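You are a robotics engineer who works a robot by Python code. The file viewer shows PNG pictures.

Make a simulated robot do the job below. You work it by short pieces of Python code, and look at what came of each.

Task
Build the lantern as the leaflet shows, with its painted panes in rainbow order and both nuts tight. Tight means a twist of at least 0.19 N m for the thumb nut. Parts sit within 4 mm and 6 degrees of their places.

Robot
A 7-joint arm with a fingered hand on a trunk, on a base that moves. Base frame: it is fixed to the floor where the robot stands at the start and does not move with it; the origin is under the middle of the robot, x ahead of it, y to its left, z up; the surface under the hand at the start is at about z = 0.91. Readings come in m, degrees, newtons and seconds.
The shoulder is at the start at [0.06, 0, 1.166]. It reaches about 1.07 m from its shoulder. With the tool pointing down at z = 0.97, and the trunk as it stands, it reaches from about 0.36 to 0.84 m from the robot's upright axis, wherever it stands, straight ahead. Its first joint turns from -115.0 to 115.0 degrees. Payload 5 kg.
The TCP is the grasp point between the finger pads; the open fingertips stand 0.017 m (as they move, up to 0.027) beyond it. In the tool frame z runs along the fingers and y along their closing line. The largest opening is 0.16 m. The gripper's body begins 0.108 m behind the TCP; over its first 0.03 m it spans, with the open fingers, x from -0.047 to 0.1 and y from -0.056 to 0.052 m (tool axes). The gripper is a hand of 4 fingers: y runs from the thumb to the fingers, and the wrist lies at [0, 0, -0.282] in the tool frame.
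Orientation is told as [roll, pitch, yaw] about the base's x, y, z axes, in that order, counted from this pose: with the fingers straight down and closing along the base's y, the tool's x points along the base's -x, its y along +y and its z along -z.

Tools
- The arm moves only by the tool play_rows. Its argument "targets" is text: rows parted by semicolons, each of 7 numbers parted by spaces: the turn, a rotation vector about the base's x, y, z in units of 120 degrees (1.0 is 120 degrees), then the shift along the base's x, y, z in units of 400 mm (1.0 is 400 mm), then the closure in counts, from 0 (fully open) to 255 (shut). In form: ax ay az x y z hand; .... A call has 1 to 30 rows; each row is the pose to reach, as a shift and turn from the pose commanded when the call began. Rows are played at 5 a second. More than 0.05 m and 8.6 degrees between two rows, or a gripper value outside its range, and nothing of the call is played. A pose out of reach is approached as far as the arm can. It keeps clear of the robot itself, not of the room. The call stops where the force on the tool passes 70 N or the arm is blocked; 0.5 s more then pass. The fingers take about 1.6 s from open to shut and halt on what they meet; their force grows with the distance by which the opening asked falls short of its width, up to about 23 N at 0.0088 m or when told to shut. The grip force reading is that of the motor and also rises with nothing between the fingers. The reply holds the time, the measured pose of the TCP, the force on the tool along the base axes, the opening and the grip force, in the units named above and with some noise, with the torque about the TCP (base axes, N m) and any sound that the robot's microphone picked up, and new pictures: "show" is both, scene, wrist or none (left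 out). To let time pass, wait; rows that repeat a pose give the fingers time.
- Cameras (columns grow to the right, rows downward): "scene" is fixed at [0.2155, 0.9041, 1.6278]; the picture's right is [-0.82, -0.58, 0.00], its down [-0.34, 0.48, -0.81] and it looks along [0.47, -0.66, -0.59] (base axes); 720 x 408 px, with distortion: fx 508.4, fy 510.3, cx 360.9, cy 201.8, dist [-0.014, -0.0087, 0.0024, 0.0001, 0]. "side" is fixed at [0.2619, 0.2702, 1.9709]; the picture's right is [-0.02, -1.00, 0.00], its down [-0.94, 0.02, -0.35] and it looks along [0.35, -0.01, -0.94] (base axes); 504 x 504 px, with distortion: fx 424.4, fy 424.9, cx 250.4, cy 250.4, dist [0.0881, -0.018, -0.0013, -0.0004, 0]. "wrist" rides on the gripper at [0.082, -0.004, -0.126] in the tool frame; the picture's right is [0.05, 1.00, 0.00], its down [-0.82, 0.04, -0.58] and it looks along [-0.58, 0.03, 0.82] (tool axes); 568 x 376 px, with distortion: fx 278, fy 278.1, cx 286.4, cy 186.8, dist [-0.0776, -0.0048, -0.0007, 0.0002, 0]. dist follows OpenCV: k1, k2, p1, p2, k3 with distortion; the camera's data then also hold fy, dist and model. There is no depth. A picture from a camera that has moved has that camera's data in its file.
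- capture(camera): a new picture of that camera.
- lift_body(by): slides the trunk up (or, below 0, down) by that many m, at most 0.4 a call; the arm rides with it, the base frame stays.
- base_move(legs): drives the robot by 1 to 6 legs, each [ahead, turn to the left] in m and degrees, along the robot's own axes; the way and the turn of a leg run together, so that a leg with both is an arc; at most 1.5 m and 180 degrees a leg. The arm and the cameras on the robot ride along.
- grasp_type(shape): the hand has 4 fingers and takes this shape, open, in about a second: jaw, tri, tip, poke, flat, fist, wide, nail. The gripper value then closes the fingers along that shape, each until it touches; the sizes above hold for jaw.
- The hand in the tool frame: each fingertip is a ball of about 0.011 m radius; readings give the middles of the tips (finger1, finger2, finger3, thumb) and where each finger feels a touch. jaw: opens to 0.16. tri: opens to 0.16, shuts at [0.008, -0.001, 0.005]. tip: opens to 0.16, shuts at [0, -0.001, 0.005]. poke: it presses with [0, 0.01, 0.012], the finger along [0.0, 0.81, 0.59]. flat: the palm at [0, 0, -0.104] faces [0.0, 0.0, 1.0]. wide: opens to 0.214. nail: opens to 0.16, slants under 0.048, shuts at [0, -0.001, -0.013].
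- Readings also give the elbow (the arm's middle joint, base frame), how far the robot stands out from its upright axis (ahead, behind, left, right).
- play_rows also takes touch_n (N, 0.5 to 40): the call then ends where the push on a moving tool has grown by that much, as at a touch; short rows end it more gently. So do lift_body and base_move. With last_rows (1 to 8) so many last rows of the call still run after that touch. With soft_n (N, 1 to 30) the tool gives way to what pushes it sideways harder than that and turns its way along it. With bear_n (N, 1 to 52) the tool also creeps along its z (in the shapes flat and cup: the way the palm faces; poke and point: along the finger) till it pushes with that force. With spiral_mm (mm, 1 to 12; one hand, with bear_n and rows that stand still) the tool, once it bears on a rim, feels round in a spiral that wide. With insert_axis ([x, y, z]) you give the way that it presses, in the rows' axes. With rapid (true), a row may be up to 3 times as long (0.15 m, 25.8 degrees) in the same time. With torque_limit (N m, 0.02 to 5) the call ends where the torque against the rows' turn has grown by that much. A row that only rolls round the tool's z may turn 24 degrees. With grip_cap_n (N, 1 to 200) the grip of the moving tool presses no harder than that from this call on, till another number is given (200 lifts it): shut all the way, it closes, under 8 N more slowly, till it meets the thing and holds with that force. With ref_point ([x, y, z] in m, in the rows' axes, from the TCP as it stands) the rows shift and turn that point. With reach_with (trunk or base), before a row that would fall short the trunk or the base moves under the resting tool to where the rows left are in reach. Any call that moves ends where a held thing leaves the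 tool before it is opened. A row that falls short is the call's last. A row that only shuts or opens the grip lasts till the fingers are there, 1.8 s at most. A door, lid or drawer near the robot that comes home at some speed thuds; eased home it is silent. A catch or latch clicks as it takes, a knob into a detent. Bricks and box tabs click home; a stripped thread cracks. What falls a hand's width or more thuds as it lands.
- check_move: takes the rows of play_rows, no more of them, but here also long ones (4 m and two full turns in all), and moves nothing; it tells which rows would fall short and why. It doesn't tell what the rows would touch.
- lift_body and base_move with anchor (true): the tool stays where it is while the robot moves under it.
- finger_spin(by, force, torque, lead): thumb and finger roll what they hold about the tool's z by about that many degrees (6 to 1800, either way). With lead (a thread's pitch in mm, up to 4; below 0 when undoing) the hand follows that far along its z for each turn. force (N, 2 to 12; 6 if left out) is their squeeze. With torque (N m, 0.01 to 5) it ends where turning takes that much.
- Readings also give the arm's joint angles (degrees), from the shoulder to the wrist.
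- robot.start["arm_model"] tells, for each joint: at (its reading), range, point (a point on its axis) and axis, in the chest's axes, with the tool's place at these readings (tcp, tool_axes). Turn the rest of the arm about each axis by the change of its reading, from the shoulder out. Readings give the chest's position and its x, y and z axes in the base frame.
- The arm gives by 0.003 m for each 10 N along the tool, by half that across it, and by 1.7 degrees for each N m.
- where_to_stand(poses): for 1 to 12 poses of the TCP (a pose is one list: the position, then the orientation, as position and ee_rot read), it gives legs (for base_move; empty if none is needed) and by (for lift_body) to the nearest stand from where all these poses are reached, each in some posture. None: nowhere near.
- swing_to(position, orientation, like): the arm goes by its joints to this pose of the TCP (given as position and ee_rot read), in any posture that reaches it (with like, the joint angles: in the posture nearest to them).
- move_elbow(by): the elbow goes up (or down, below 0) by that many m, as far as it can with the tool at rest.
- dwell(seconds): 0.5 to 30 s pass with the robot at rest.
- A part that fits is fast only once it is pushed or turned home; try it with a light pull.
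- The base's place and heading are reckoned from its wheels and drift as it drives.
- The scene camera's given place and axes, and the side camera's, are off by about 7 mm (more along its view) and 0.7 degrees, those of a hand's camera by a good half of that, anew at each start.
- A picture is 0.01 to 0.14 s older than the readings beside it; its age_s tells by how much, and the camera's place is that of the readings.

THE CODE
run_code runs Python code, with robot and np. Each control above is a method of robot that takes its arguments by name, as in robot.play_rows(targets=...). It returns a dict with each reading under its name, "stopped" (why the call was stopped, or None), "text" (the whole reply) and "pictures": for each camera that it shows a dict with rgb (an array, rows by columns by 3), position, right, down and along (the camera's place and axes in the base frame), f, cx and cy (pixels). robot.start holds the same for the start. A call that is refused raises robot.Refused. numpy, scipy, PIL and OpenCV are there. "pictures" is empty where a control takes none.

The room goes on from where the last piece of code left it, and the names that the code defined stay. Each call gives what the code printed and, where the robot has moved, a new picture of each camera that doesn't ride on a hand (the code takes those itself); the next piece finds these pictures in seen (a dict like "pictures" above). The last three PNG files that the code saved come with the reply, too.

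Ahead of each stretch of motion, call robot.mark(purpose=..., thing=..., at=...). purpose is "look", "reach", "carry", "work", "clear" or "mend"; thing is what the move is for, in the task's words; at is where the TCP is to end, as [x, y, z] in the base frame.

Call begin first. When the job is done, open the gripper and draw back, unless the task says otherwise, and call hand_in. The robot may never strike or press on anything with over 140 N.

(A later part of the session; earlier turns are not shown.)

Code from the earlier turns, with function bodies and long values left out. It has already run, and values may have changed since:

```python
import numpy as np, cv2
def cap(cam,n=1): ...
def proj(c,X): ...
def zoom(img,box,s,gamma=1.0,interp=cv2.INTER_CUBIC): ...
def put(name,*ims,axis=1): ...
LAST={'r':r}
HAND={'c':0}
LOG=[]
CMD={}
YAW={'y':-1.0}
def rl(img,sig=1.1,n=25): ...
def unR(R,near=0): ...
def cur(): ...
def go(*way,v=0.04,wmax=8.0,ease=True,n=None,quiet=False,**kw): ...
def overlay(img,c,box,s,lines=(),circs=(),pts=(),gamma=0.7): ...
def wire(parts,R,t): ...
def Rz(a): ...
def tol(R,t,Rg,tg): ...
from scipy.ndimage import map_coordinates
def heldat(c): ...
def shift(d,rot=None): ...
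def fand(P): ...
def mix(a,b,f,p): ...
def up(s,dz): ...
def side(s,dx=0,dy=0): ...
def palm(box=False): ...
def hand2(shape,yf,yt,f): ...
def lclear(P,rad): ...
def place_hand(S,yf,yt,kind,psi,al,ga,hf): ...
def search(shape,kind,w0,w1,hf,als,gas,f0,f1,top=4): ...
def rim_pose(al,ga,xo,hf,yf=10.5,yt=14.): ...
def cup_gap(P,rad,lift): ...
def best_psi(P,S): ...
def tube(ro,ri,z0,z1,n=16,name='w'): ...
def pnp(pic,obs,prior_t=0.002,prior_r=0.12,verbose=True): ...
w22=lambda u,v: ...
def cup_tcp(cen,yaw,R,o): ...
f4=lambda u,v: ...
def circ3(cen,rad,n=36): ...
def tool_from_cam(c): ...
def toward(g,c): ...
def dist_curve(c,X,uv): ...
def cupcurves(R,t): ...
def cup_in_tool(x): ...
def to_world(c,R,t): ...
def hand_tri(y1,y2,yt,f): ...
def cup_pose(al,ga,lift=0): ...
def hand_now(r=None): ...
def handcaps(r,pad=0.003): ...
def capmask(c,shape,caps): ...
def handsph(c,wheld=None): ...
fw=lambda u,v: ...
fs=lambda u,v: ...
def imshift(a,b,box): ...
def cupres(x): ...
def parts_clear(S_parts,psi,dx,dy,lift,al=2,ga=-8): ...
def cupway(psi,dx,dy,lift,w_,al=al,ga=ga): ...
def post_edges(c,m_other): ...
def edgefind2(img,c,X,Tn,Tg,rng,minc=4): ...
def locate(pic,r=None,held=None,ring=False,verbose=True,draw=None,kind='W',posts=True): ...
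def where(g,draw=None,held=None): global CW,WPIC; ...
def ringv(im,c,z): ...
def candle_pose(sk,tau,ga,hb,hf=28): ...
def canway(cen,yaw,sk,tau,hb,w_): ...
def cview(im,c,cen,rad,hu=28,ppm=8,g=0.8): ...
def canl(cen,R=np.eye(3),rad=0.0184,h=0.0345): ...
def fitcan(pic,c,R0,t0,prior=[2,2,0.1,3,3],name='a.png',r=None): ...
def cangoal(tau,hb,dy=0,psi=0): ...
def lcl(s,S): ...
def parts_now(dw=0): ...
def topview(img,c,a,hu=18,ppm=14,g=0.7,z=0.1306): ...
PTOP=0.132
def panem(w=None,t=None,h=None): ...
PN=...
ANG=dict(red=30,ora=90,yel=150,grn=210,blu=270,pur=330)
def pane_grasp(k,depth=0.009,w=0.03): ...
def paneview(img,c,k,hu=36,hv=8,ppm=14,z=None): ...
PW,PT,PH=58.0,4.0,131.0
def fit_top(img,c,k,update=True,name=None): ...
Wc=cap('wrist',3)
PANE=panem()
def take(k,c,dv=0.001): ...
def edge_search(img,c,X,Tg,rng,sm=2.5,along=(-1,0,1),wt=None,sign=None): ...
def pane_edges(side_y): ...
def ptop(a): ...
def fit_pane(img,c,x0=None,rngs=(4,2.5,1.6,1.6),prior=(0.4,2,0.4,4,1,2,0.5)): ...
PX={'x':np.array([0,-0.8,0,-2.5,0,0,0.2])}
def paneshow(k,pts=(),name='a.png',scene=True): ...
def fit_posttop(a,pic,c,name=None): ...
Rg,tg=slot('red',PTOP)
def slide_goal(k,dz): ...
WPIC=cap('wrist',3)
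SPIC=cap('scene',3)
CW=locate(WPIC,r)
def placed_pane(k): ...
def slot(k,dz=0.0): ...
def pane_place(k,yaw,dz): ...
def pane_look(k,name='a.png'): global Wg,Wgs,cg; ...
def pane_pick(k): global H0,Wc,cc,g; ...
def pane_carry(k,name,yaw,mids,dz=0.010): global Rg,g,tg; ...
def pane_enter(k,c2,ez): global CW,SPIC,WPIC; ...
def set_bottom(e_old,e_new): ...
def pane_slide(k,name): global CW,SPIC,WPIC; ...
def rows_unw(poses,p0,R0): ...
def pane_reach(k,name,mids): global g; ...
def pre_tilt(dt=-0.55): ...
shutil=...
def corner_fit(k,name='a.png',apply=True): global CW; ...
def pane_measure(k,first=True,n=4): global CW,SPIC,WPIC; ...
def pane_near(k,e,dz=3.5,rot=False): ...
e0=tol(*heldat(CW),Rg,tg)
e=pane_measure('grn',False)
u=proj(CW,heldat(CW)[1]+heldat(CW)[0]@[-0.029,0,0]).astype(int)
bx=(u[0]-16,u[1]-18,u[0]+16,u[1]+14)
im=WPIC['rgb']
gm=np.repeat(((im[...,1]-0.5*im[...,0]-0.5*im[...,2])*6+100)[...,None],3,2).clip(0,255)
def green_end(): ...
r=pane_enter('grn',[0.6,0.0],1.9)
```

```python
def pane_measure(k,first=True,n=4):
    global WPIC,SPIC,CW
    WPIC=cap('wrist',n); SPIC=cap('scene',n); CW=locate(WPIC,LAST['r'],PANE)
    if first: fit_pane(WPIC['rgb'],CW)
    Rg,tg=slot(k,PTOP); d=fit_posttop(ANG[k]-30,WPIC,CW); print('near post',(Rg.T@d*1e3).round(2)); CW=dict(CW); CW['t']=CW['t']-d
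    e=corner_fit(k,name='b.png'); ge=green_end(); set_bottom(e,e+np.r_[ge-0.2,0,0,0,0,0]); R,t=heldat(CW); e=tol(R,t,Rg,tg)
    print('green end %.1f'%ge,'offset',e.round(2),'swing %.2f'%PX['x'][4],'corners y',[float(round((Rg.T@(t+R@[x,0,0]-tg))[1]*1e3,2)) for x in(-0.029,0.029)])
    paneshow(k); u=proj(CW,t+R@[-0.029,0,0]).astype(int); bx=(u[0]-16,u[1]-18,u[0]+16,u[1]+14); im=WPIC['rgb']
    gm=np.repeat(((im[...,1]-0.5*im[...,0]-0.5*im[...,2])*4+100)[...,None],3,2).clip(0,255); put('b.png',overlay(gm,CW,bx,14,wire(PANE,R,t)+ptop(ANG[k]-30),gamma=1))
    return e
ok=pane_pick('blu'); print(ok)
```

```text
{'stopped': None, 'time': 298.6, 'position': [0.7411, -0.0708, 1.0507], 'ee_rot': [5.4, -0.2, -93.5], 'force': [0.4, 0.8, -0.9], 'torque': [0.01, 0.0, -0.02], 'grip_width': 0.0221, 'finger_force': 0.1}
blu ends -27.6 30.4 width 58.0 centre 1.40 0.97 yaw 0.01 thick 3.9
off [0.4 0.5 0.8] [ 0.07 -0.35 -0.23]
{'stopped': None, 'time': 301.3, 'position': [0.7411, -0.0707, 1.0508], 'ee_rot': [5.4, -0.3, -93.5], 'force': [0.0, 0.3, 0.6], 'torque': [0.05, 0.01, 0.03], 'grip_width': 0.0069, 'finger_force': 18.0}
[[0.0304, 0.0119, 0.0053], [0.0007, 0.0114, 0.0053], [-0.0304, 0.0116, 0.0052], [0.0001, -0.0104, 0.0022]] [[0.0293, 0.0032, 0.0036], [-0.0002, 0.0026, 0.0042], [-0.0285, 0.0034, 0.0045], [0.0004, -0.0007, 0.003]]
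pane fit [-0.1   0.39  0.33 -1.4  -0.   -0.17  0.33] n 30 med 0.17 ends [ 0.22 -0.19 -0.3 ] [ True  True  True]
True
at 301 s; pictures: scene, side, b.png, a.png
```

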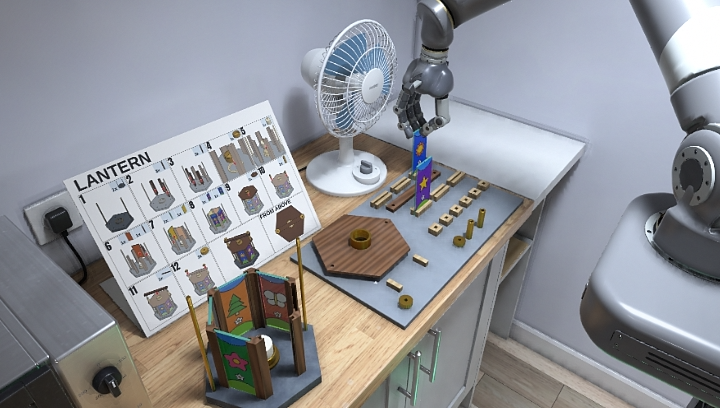

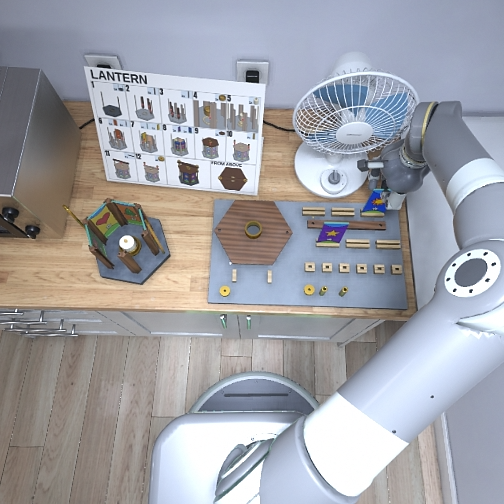

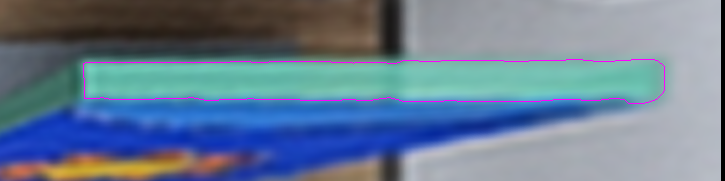

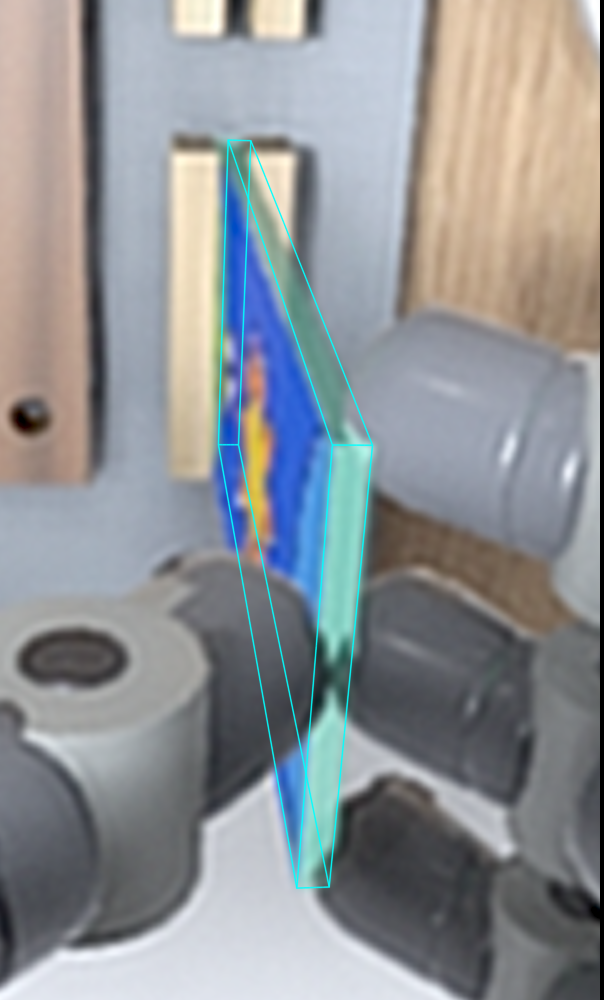

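```python
PX['x'][3]=-2.0; pre_tilt(-0.8)
e=pane_carry('blu','blue pane',-102.4,lambda s0,g:[up(s0,0.024),up(side(s0,0.0,-0.025),0.065),mix(s0,g,0.1,[0.685,-0.01,1.205]),mix(s0,g,0.8,[0.585,0.46,1.22]),mix(s0,g,1,[0.592,0.56,1.22])])
```

```text
clear: held-Lgrn 16mm @0.99 [26.0, -16.0, 127.0]; hand-fan 21mm @0.00 [37.0, 60.0, -49.0]; held-pur 25mm @0.29 [-28.0, -16.0, 127.0]; held-table 27mm @0.00 [-28.0, -16.0, 127.0]; held-rod0 42mm @0.80 [26.0, -11.0, 88.0]; held-post0 47mm @0.83 [26.0, -16.0, 127.0]
every row is in reach
{'stopped': None, 'time': 307.4, 'position': [0.5964, 0.5816, 1.2004], 'ee_rot': [8.5, 0.2, -102.2], 'force': [0.6, -0.1, -0.6], 'torque': [0.04, -0.01, 0.01], 'grip_width': 0.006, 'finger_force': 17.6}
locate: n 28 med err 0.44 d [-0.8 -0.7  0.9] [-0.11 -0.04 -0.07] sd [0.7 0.9 1.3]
pane fit [-0.03  0.2  -0.02 -2.8  -0.   -0.64  0.39] n 30 med 0.11 ends [-0.43 -0.01  0.01] [ True  True  True]
near post [-0.58 -0.38  0.  ]
[100.9  69.3  46.6  28.3  21.8  21.6  27.   36.5  57.3  79.2 109.4]
[26.4 23.7 22.2 21.6 22.4 24.3 26.9]
fit [-0.91 -0.51  0.5  -0.15] sd [0.11 0.04 0.11 0.09] rms 4.23 it 4
refined offset [-0.61  1.13  8.85  0.01  0.69 -0.5 ]
green end -0.6 offset [-1.4   1.13  8.87  0.    1.06 -0.48] swing 0.80 corners y [1.38, 0.89]
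at 307 s; pictures: scene, side, a.png, b.png
```

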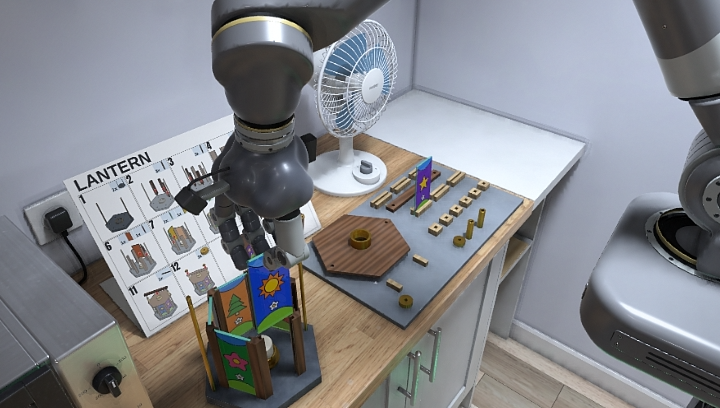

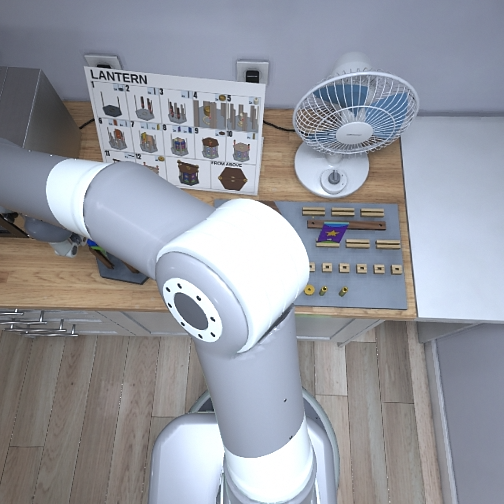

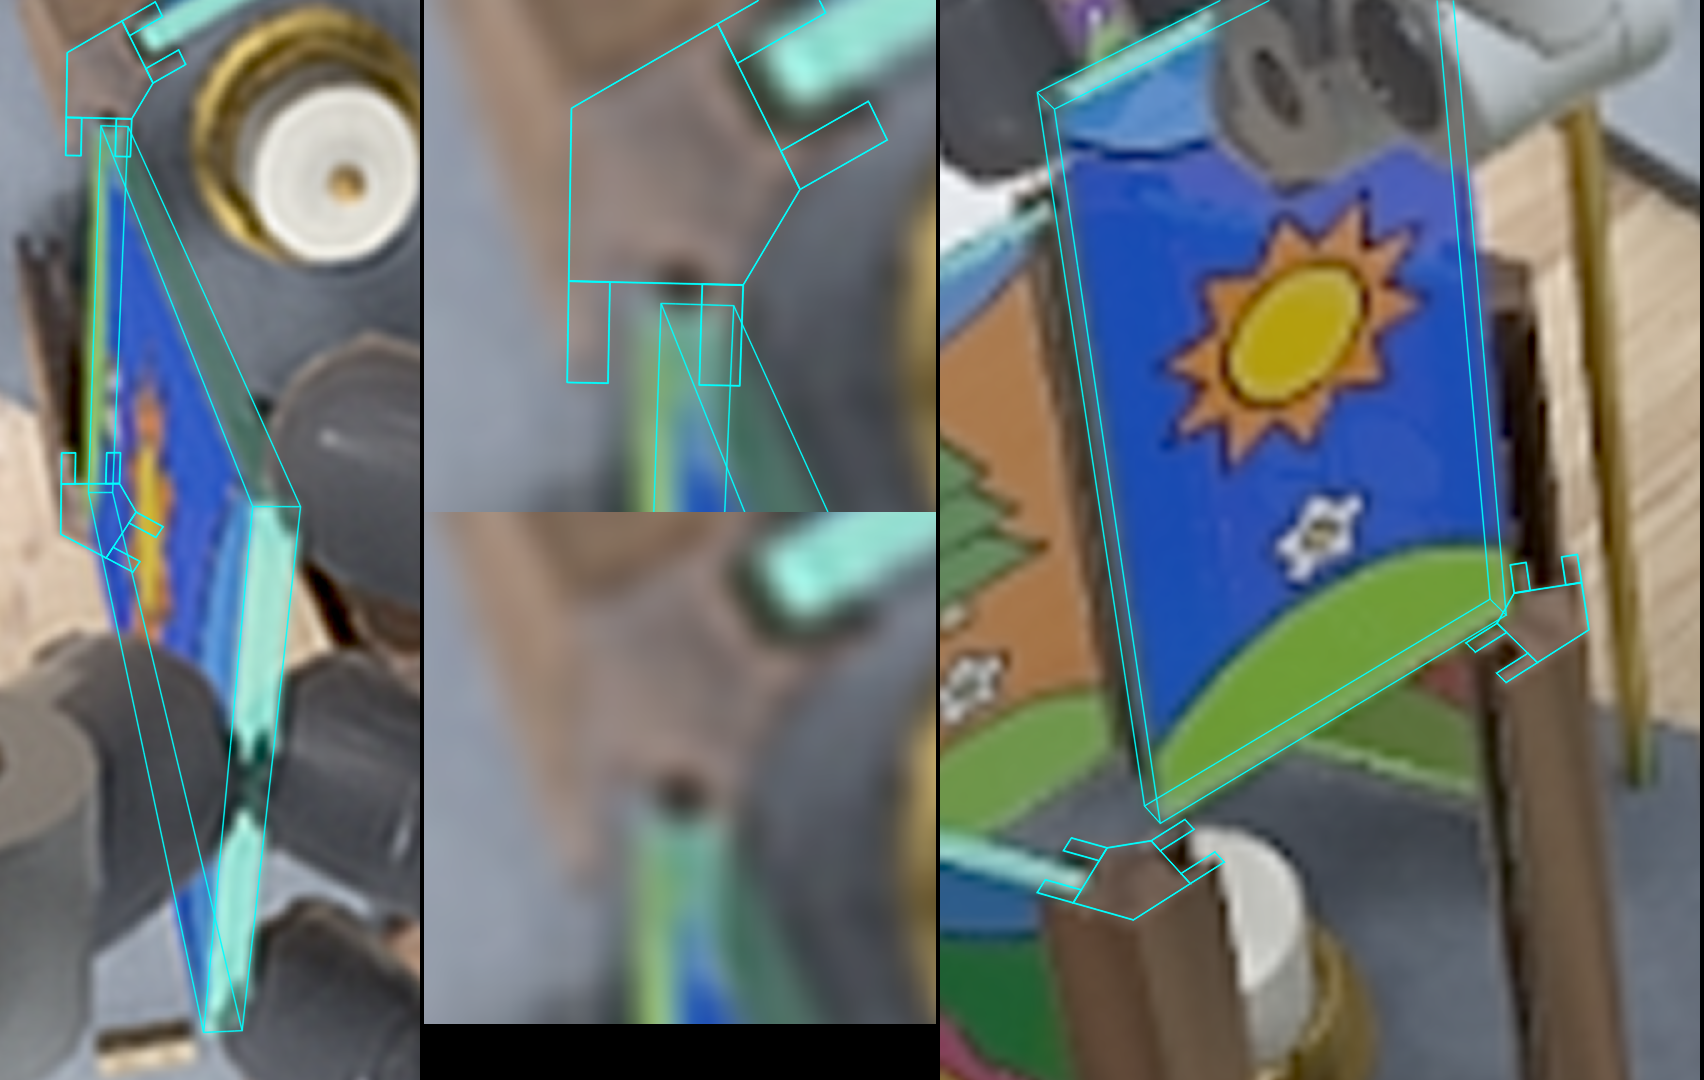

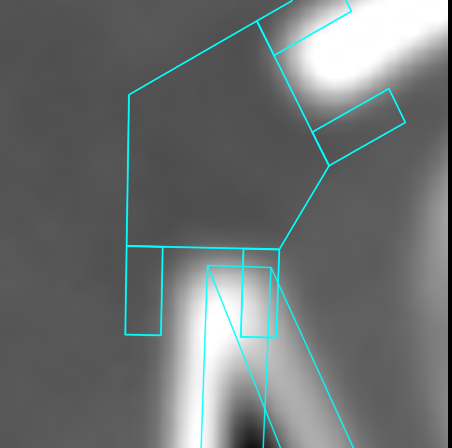

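```python
def green_side():
    R,t=heldat(CW); im=WPIC['rgb']; gm=im[...,1]-0.5*im[...,0]-0.5*im[...,2]; ys=np.arange(-4,4.01,0.1); xs=np.arange(-25,16,2.5); o=[]
    for x in xs:
        pr=0
        for dx in(-1,0,1):
            uv=proj(CW,t+np.c_[0*ys+x+dx,ys-PT/2,0*ys]*1e-3@R.T); pr=pr+map_coordinates(gm,[uv[:,1],uv[:,0]],order=3)
        o.append(ys[cv2.GaussianBlur(np.float32(np.gradient(pr))[None],(0,0),3)[0].argmax()])
    print('green side',np.round(o,1)); return np.median(o[1:8])
def pane_measure(k,first=True,n=4,new=True):
    global WPIC,SPIC,CW
    if new: WPIC=cap('wrist',n); SPIC=cap('scene',n)
    CW=locate(WPIC,LAST['r'],PANE)
    if first: fit_pane(WPIC['rgb'],CW)
    Rg,tg=slot(k,PTOP); e=tol(*heldat(CW),Rg,tg); set_bottom(e,e+np.r_[0,green_side()+0.15,0,0,0,0]); e=tol(*heldat(CW),Rg,tg); ge=green_end(); set_bottom(e,e+np.r_[ge-0.1,0,0,0,0,0])
    d=fit_posttop(ANG[k]-30,WPIC,CW); print('near post',(Rg.T@d*1e3).round(2)); CW=dict(CW); CW['t']=CW['t']-d
    R,t=heldat(CW); e=tol(R,t,Rg,tg)
    print('green end %.1f'%ge,'offset',e.round(2),'swing %.2f'%PX['x'][4],'corners y',[float(round((Rg.T@(t+R@[x,0,0]-tg))[1]*1e3,2)) for x in(-0.029,0.029)])
    paneshow(k); return e
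e=pane_measure('blu',False,new=False)
```

```text
locate: n 28 med err 0.44 d [-0.8 -0.7  0.9] [-0.11 -0.04 -0.07] sd [0.7 0.9 1.3]
green side [-1.4 -1.5 -1.6 -1.6 -1.7 -1.7 -1.7 -1.7 -1.7 -1.7 -1.7 -1.7 -1.7 -1.7 -1.7 -1.7 -1.6]
near post [-0.63 -0.43  0.  ]
green end 0.2 offset [-0.76 -0.51  8.87 -0.72  1.01 -0.48] swing 0.76 corners y [-0.27, -0.76]
at 307 s; pictures: a.png
```

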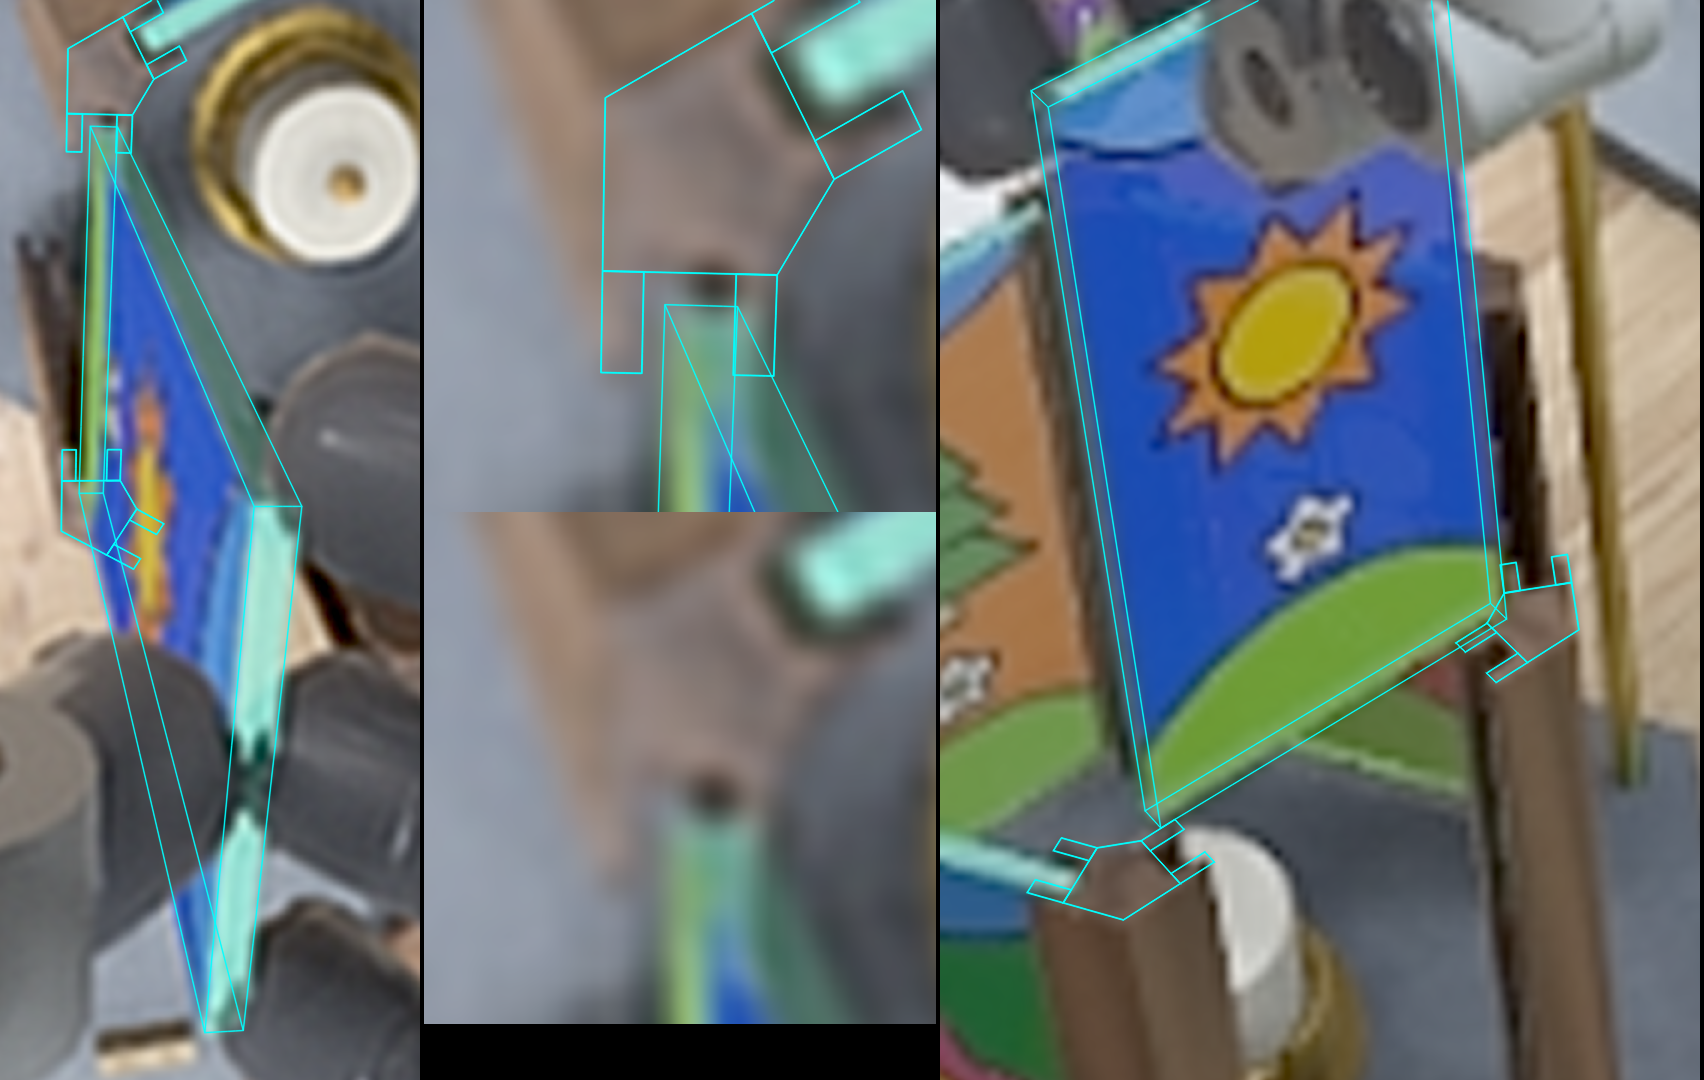

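```python
e[0]-=0.2
e=pane_near('blu',e,dz=3.5)
```

```text
{'stopped': None, 'time': 308.5, 'position': [0.5956, 0.5804, 1.1958], 'ee_rot': [8.5, -0.5, -102.3], 'force': [-1.5, -0.7, -0.2], 'torque': [0.0, 0.0, 0.02], 'grip_width': 0.0044, 'finger_force': 17.8}
locate: n 27 med err 0.42 d [ 0.8 -1.1  0.1] [-0.09 -0.01 -0.06] sd [0.7 0.9 1.2]
green side [2.1 1.8 1.8 1.9 1.8 1.8 1.8 1.8 1.8 1.8 1.9 1.9 1.8 1.9 1.8 1.7 1.6]
near post [-0.47 -0.68  0.  ]
green end 0.7 offset [ 1.82  0.86  4.21  0.26  0.31 -0.49] swing 0.47 corners y [1.11, 0.61]
at 308 s; pictures: scene, side, a.png
```

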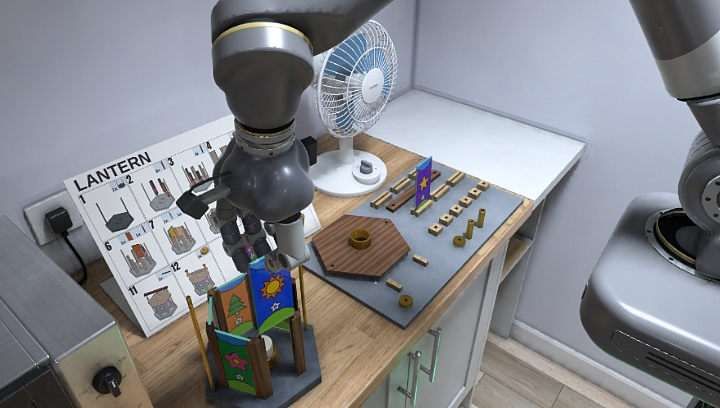

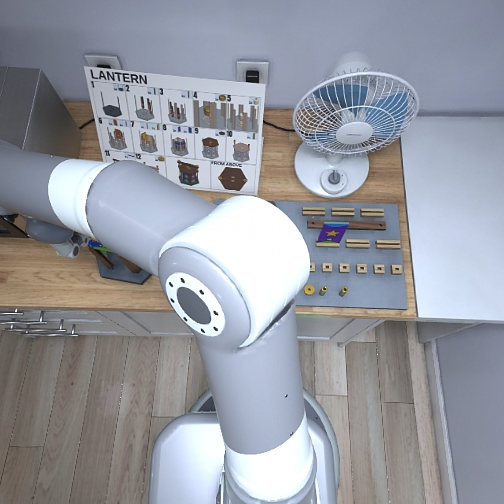

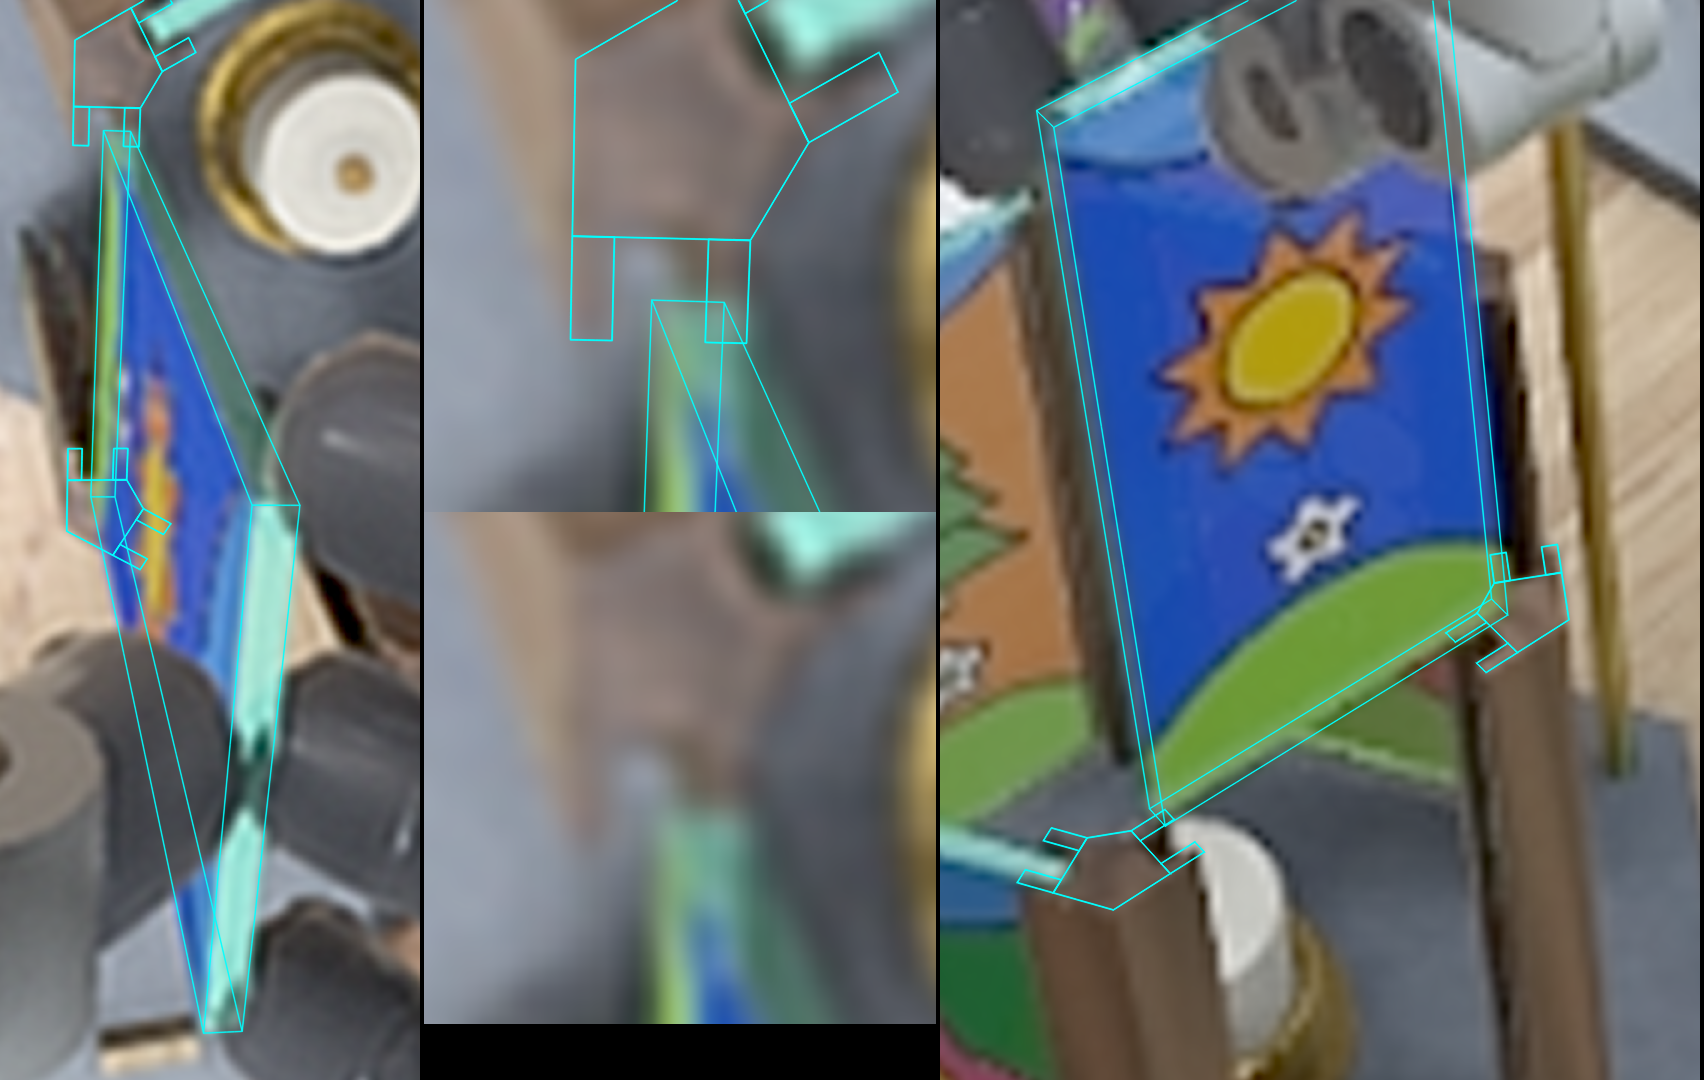

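```python
r=go(shift(-Rg@np.r_[1.3,0.7,2.2]*1e-3),n=2,ease=False); e=pane_measure('blu',True)
```

```text
{'stopped': None, 'time': 309.4, 'position': [0.5959, 0.5838, 1.194], 'ee_rot': [8.5, -0.5, -102.2], 'force': [-0.5, 0.5, -1.5], 'torque': [0.02, 0.0, 0.01], 'grip_width': 0.0047, 'finger_force': 18.3}
locate: n 28 med err 0.49 d [ 0.2 -1.2  0.7] [-0.1  -0.02 -0.06] sd [0.7 0.8 1.2]
pane fit [-0.24  0.03  0.12 -2.85  0.47 -1.52  0.42] n 30 med 0.16 ends [-0.27 -0.59 -0.71] [ True  True  True]
green side [1.5 1.3 1.1 1.  1.1 1.2 1.2 1.3 1.4 1.5 1.4 1.4 1.3 1.4 1.4 1.3 1.2]
near post [-0.54 -0.68  0.  ]
green end 1.6 offset [ 1.83  1.49  2.26  0.9  -0.34 -1.37] swing -0.23 corners y [2.19, 0.8]
at 309 s; pictures: scene, side, a.png
```

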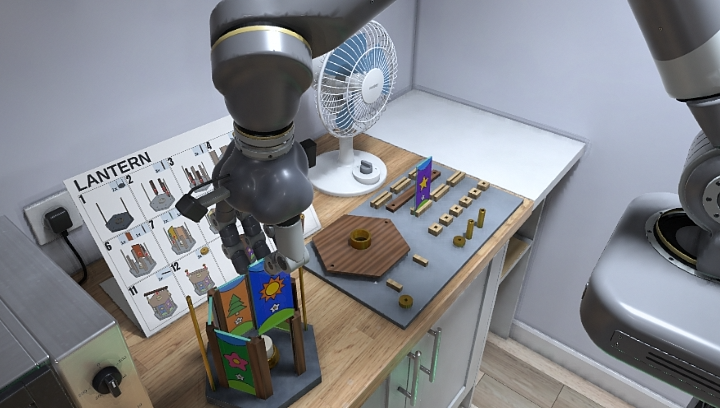

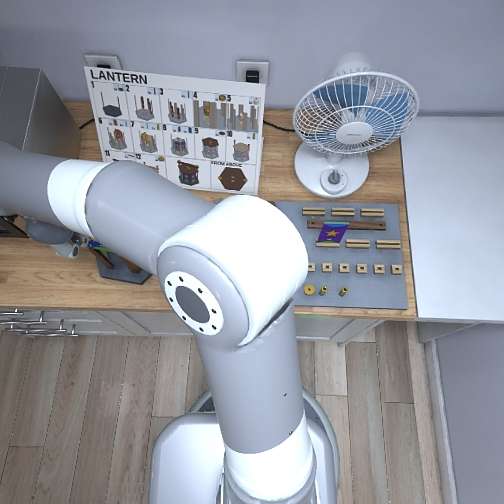

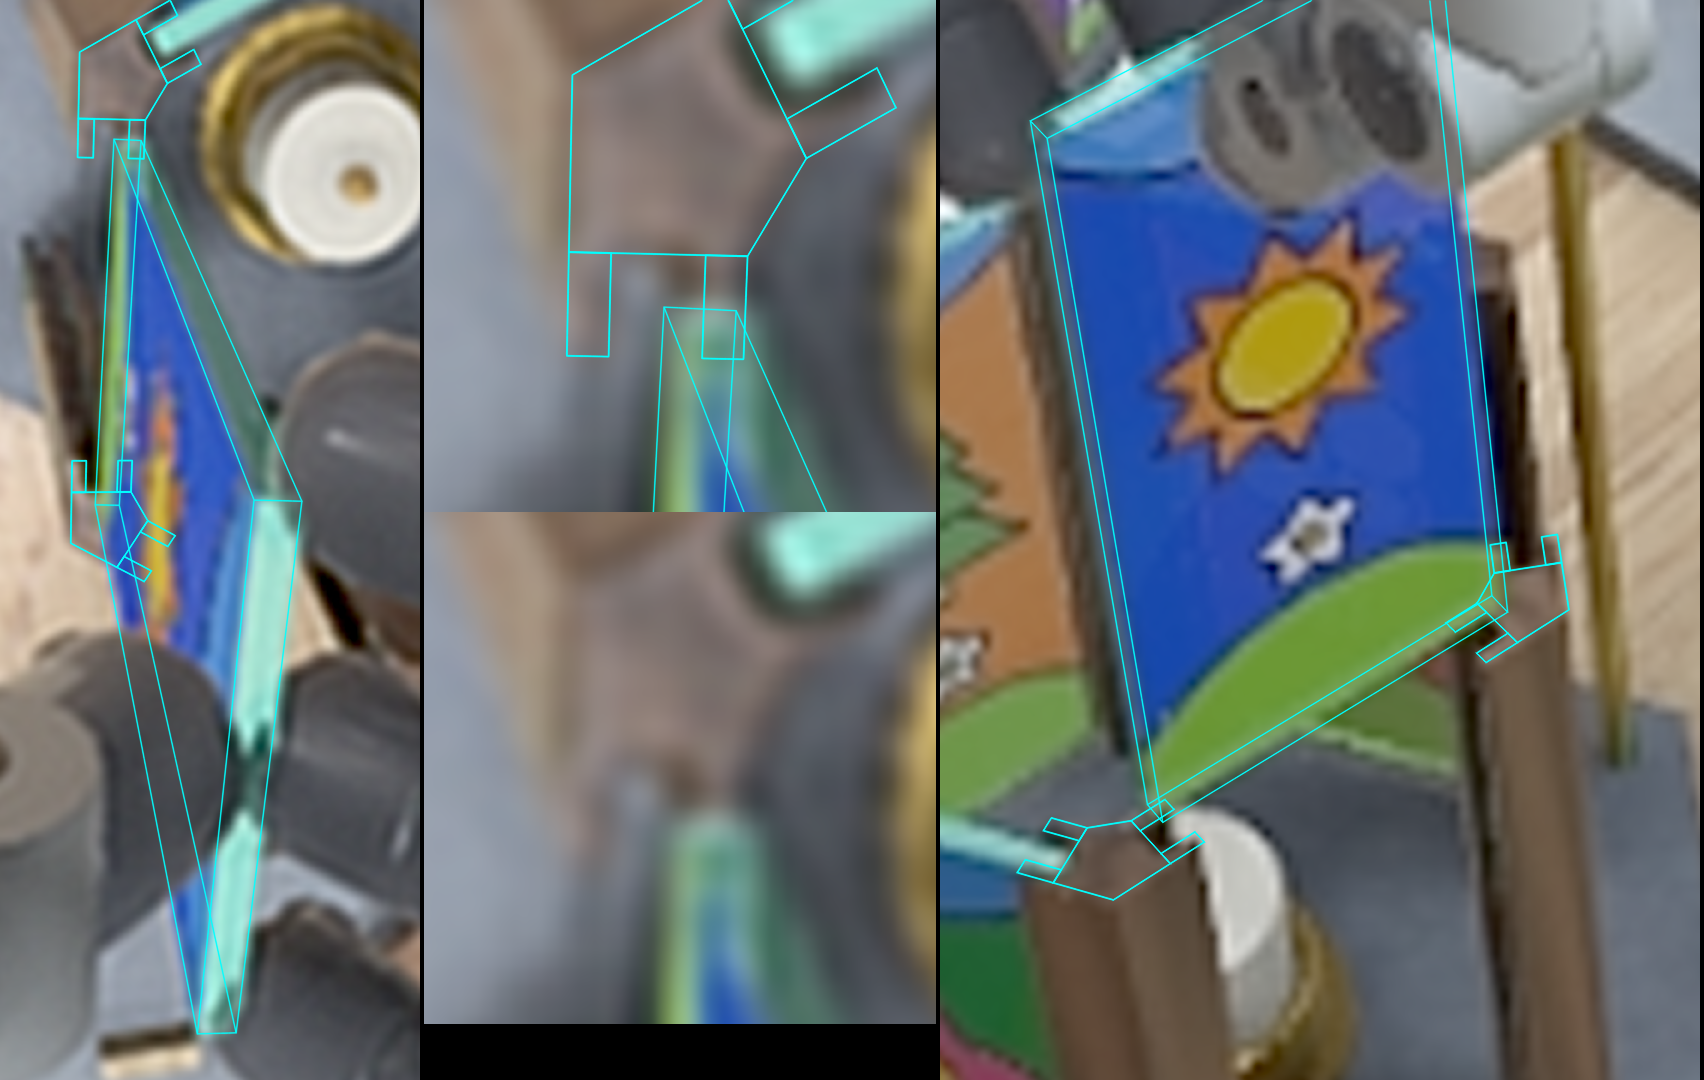

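```python
for l in LOG[-5:]: print(l['time'],l['grip_width'],l['finger_force'],(np.array(l['fingertips'])*1e3).round(1).tolist(),[None if t is None else (np.array(t)*1e3).round(1).tolist() for t in l.get('touch',[])])
W2_=cap('wrist',4)
put('a.png',zoom(rl(Wc['rgb']),(260,110,340,240),7,0.8),zoom(rl(WPIC['rgb']),(260,110,340,240),7,0.8),zoom(rl(W2_['rgb']),(260,110,340,240),7,0.8))
```

```text
298.6 0.0221 0.1 [[30.1, 22.6, 6.7], [0.0, 21.3, 7.2], [-29.9, 22.5, 6.3], [-0.8, -23.5, 4.2]] []
301.3 0.0069 18.0 [[30.4, 11.9, 5.3], [0.7, 11.4, 5.3], [-30.4, 11.6, 5.2], [0.1, -10.4, 2.2]] [[29.3, 3.2, 3.6], [-0.2, 2.6, 4.2], [-28.5, 3.4, 4.5], [0.4, -0.7, 3.0]]
307.4 0.006 17.6 [[30.4, 11.9, 5.3], [0.6, 10.9, 5.1], [-30.3, 11.0, 5.3], [0.1, -10.4, 2.2]] [[28.7, 3.1, 4.6], [-0.4, 3.0, 4.2], [-29.3, 2.8, 4.2], [0.3, -0.6, 2.8]]
308.5 0.0044 17.8 [[30.4, 11.9, 5.3], [-0.3, 10.4, 6.3], [-30.3, 11.0, 5.3], [-0.3, -10.1, 1.8]] [[29.0, 3.7, 3.7], [0.1, 3.1, 4.0], [-28.5, 2.6, 3.5], [0.1, -0.4, 4.9]]
309.4 0.0047 18.3 [[30.4, 11.9, 5.3], [-0.3, 11.7, 4.4], [-30.0, 10.4, 5.0], [0.8, -11.3, 2.1]] [[29.1, 3.8, 4.2], [0.9, 4.1, 3.9], [-29.4, 2.5, 4.4], [-0.5, -1.6, 4.7]]
at 309 s; pictures: a.png
```

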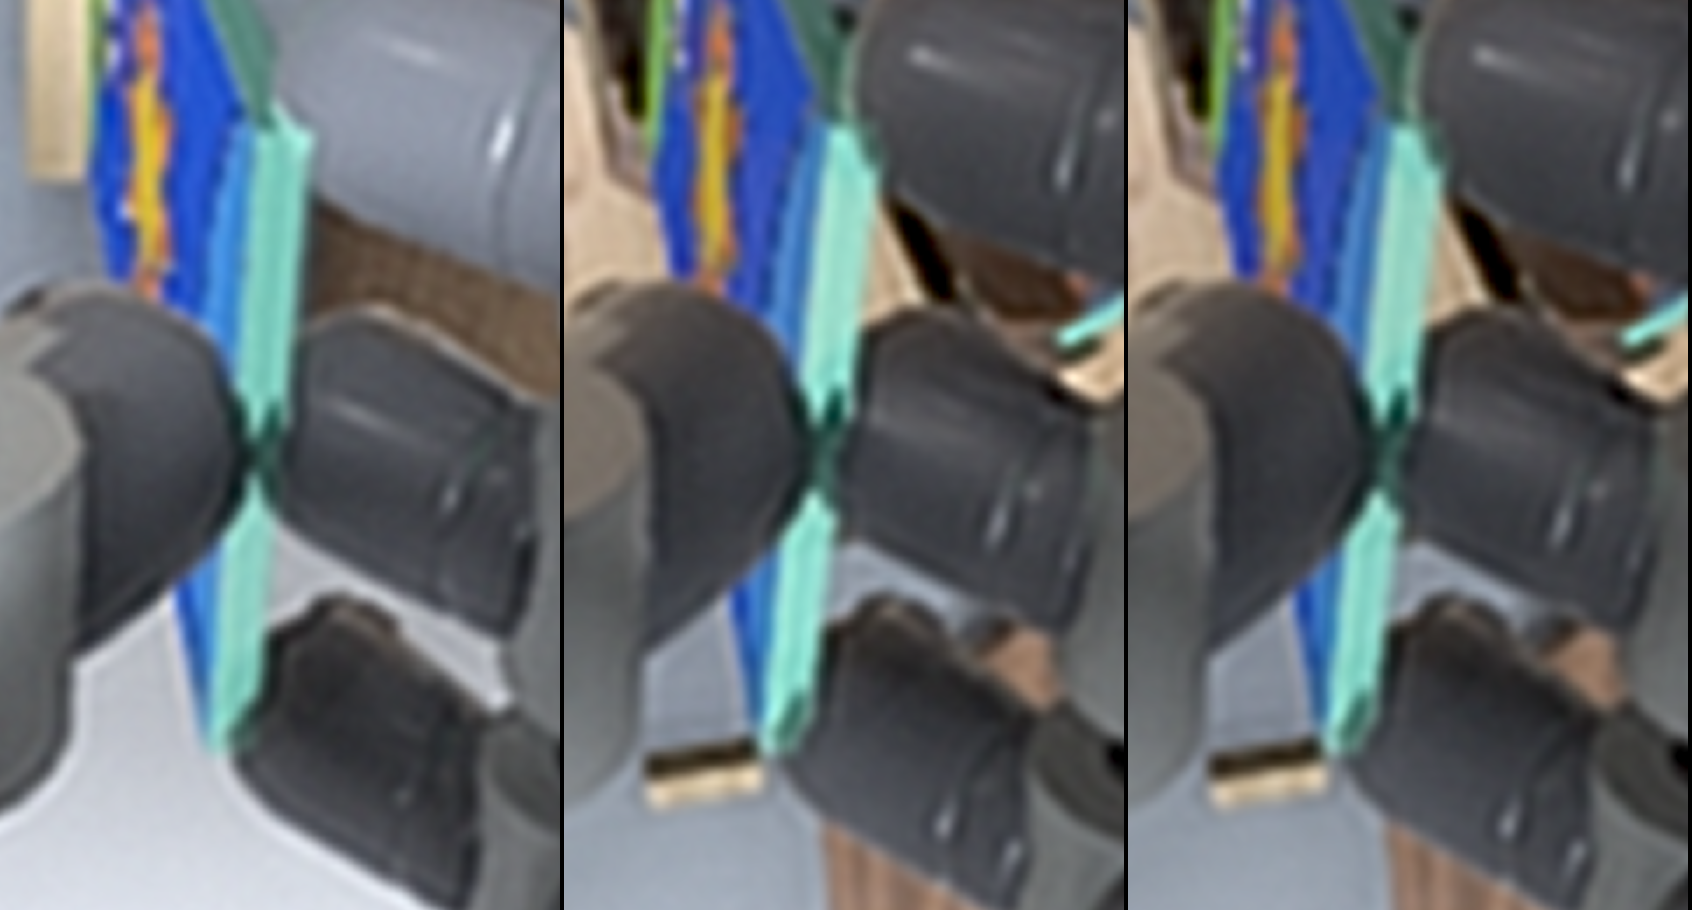

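```python
R,t=heldat(CW); p,_=tool_from_cam(CW); Qy=Rz(1.2); d=(np.r_[tg[:2],t[2]]+Qy@(p-t))-p; d[:2]*=0.9
s=np.r_[CMD['p']+d,unR(Qy@CMD['R'],YAW['y']),HAND['c']]; print(s-cur())
r=go(s,n=2,ease=False); print(r['fingertips']); e=pane_measure('blu',True)
```

```text
[-0.001   0.0018  0.      1.2     0.      0.      0.    ]
{'stopped': None, 'time': 310.0, 'position': [0.5949, 0.5842, 1.1931], 'ee_rot': [8.6, -0.3, -101.2], 'force': [0.1, -0.1, -0.2], 'torque': [-0.02, 0.01, -0.02], 'grip_width': 0.0047, 'finger_force': 18.6}
[[0.0304, 0.0119, 0.0053], [-0.0003, 0.0117, 0.0044], [-0.03, 0.0104, 0.005], [0.0008, -0.0113, 0.0021]]
locate: n 24 med err 0.47 d [ 0.7 -1.1  0.4] [-0.09 -0.01 -0.06] sd [0.7 0.9 1.3]
pane fit [-0.15  0.13  0.06 -2.22 -0.23 -1.61  0.38] n 30 med 0.14 ends [-0.3  -0.24 -0.24] [ True  True  True]
green side [ 0.  -0.2 -0.3 -0.3 -0.3 -0.2 -0.1 -0.2  0.   0.   0.  -0.1 -0.1  0.   0.   0.  -0.2]
near post [-0.8  -0.54  0.  ]
green end -0.4 offset [-0.18  0.72  1.83  0.89 -0.09 -0.34] swing 0.00 corners y [0.9, 0.55]
at 310 s; pictures: scene, side, a.png
```

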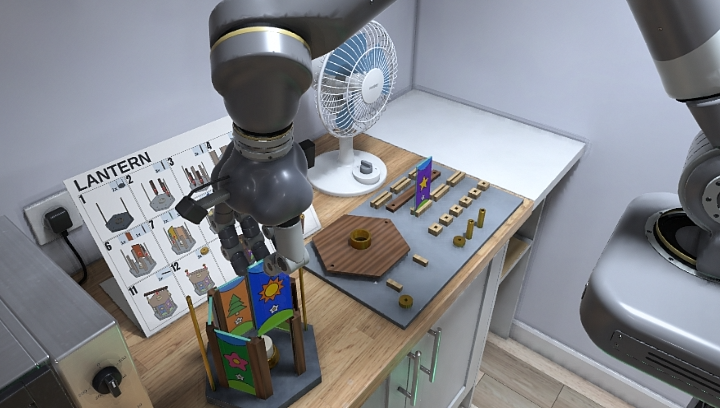

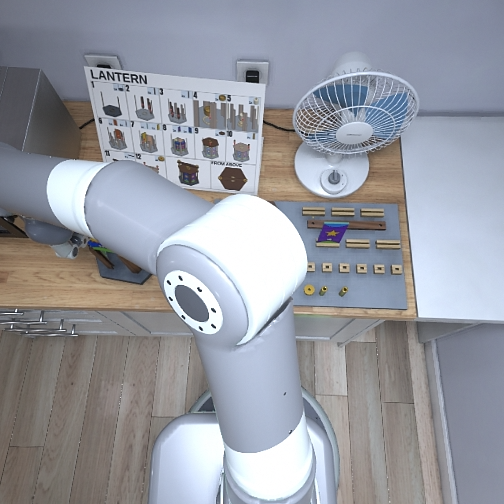

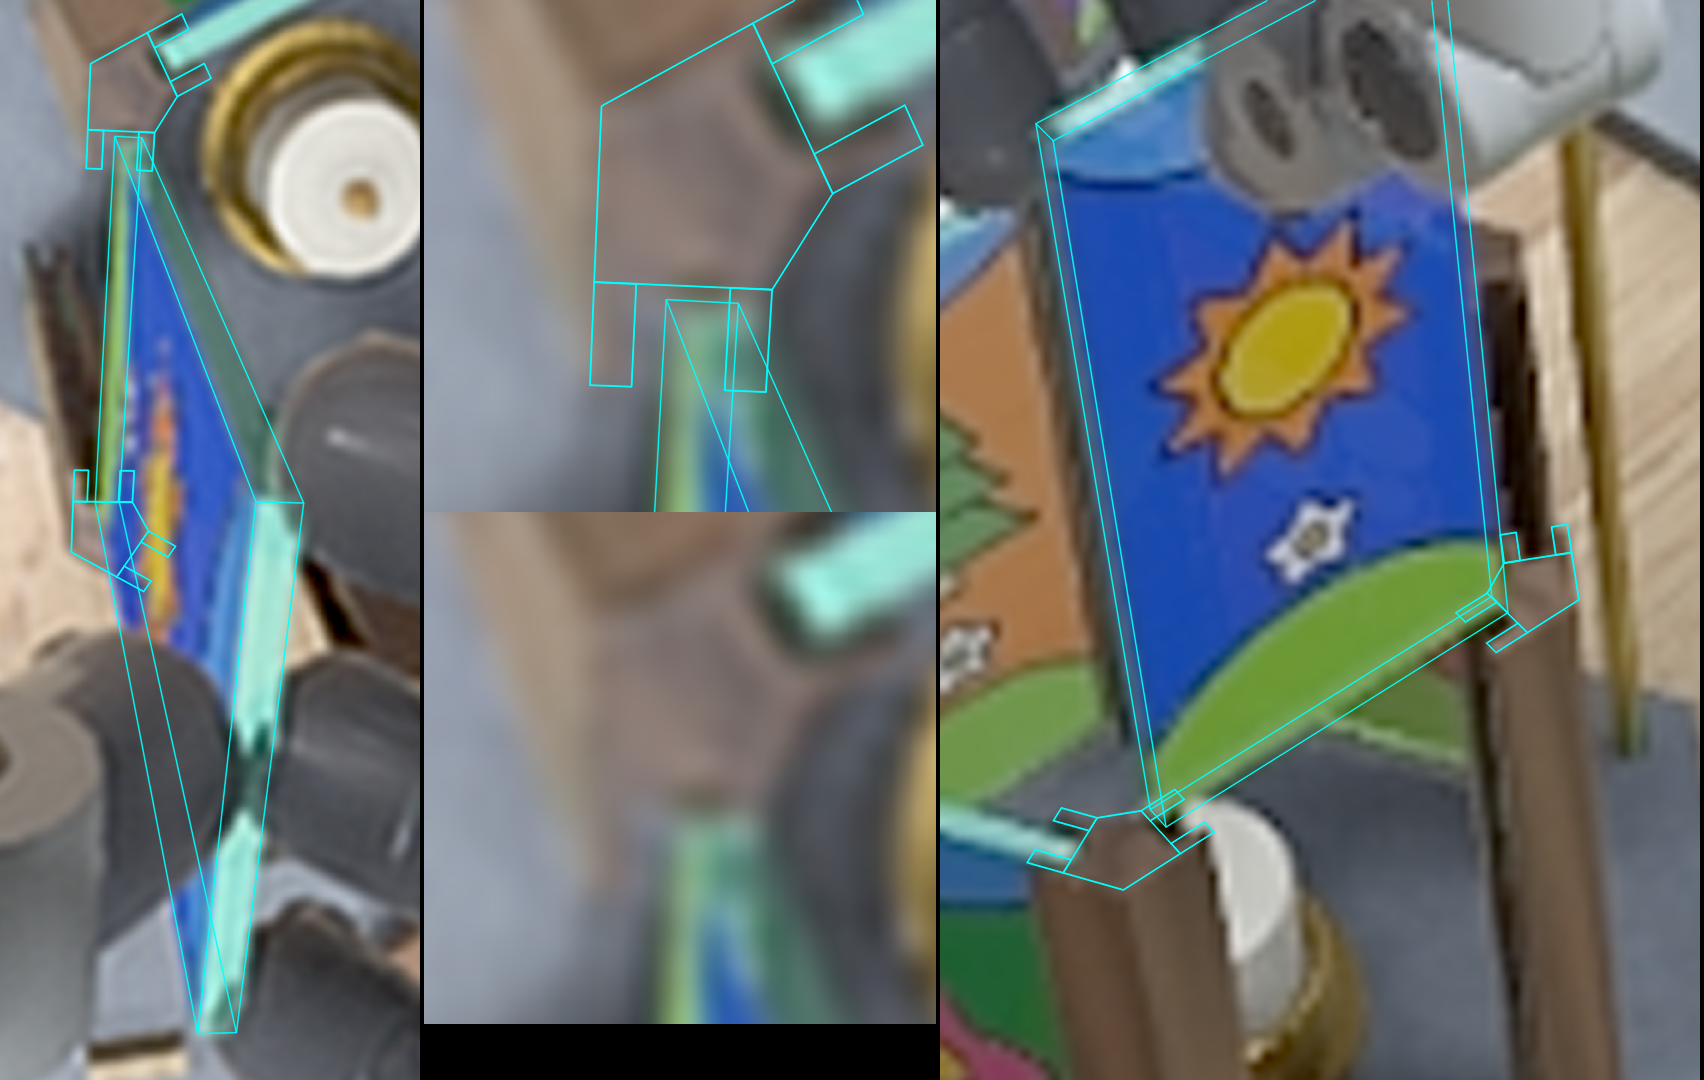

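```python
r=pane_enter('blu',[-0.25,0.55],3.0)
if not r['stopped'] and r['force'][2]<1.5:
    shutil.copy('a.png','b.png'); pane_slide('blu','blue pane')
```

```text
{'stopped': "stopped in row 5: the force on the tool changed by as much as was asked; the commanded pose now lies on the row's line, as far along as the tool got", 'time': 311.5, 'position': [0.5937, 0.5854, 1.19], 'ee_rot': [8.6, -0.4, -101.2], 'force': [-1.1, 0.2, 1.1], 'torque': [0.01, 0.0, 0.0], 'grip_width': 0.0044, 'finger_force': 18.1}
locate: n 24 med err 0.35 d [ 0.5 -1.   0.1] [-0.09 -0.01 -0.07] sd [0.7 0.9 1.3]
[-0.72 -1.14 -2.18  0.83 -0.18 -0.34] [[0.0299, 0.012, 0.006], [-0.0003, 0.0117, 0.0044], [-0.03, 0.0104, 0.005], [0.0001, -0.0104, 0.003]]
at 311 s; pictures: scene, side, a.png
```

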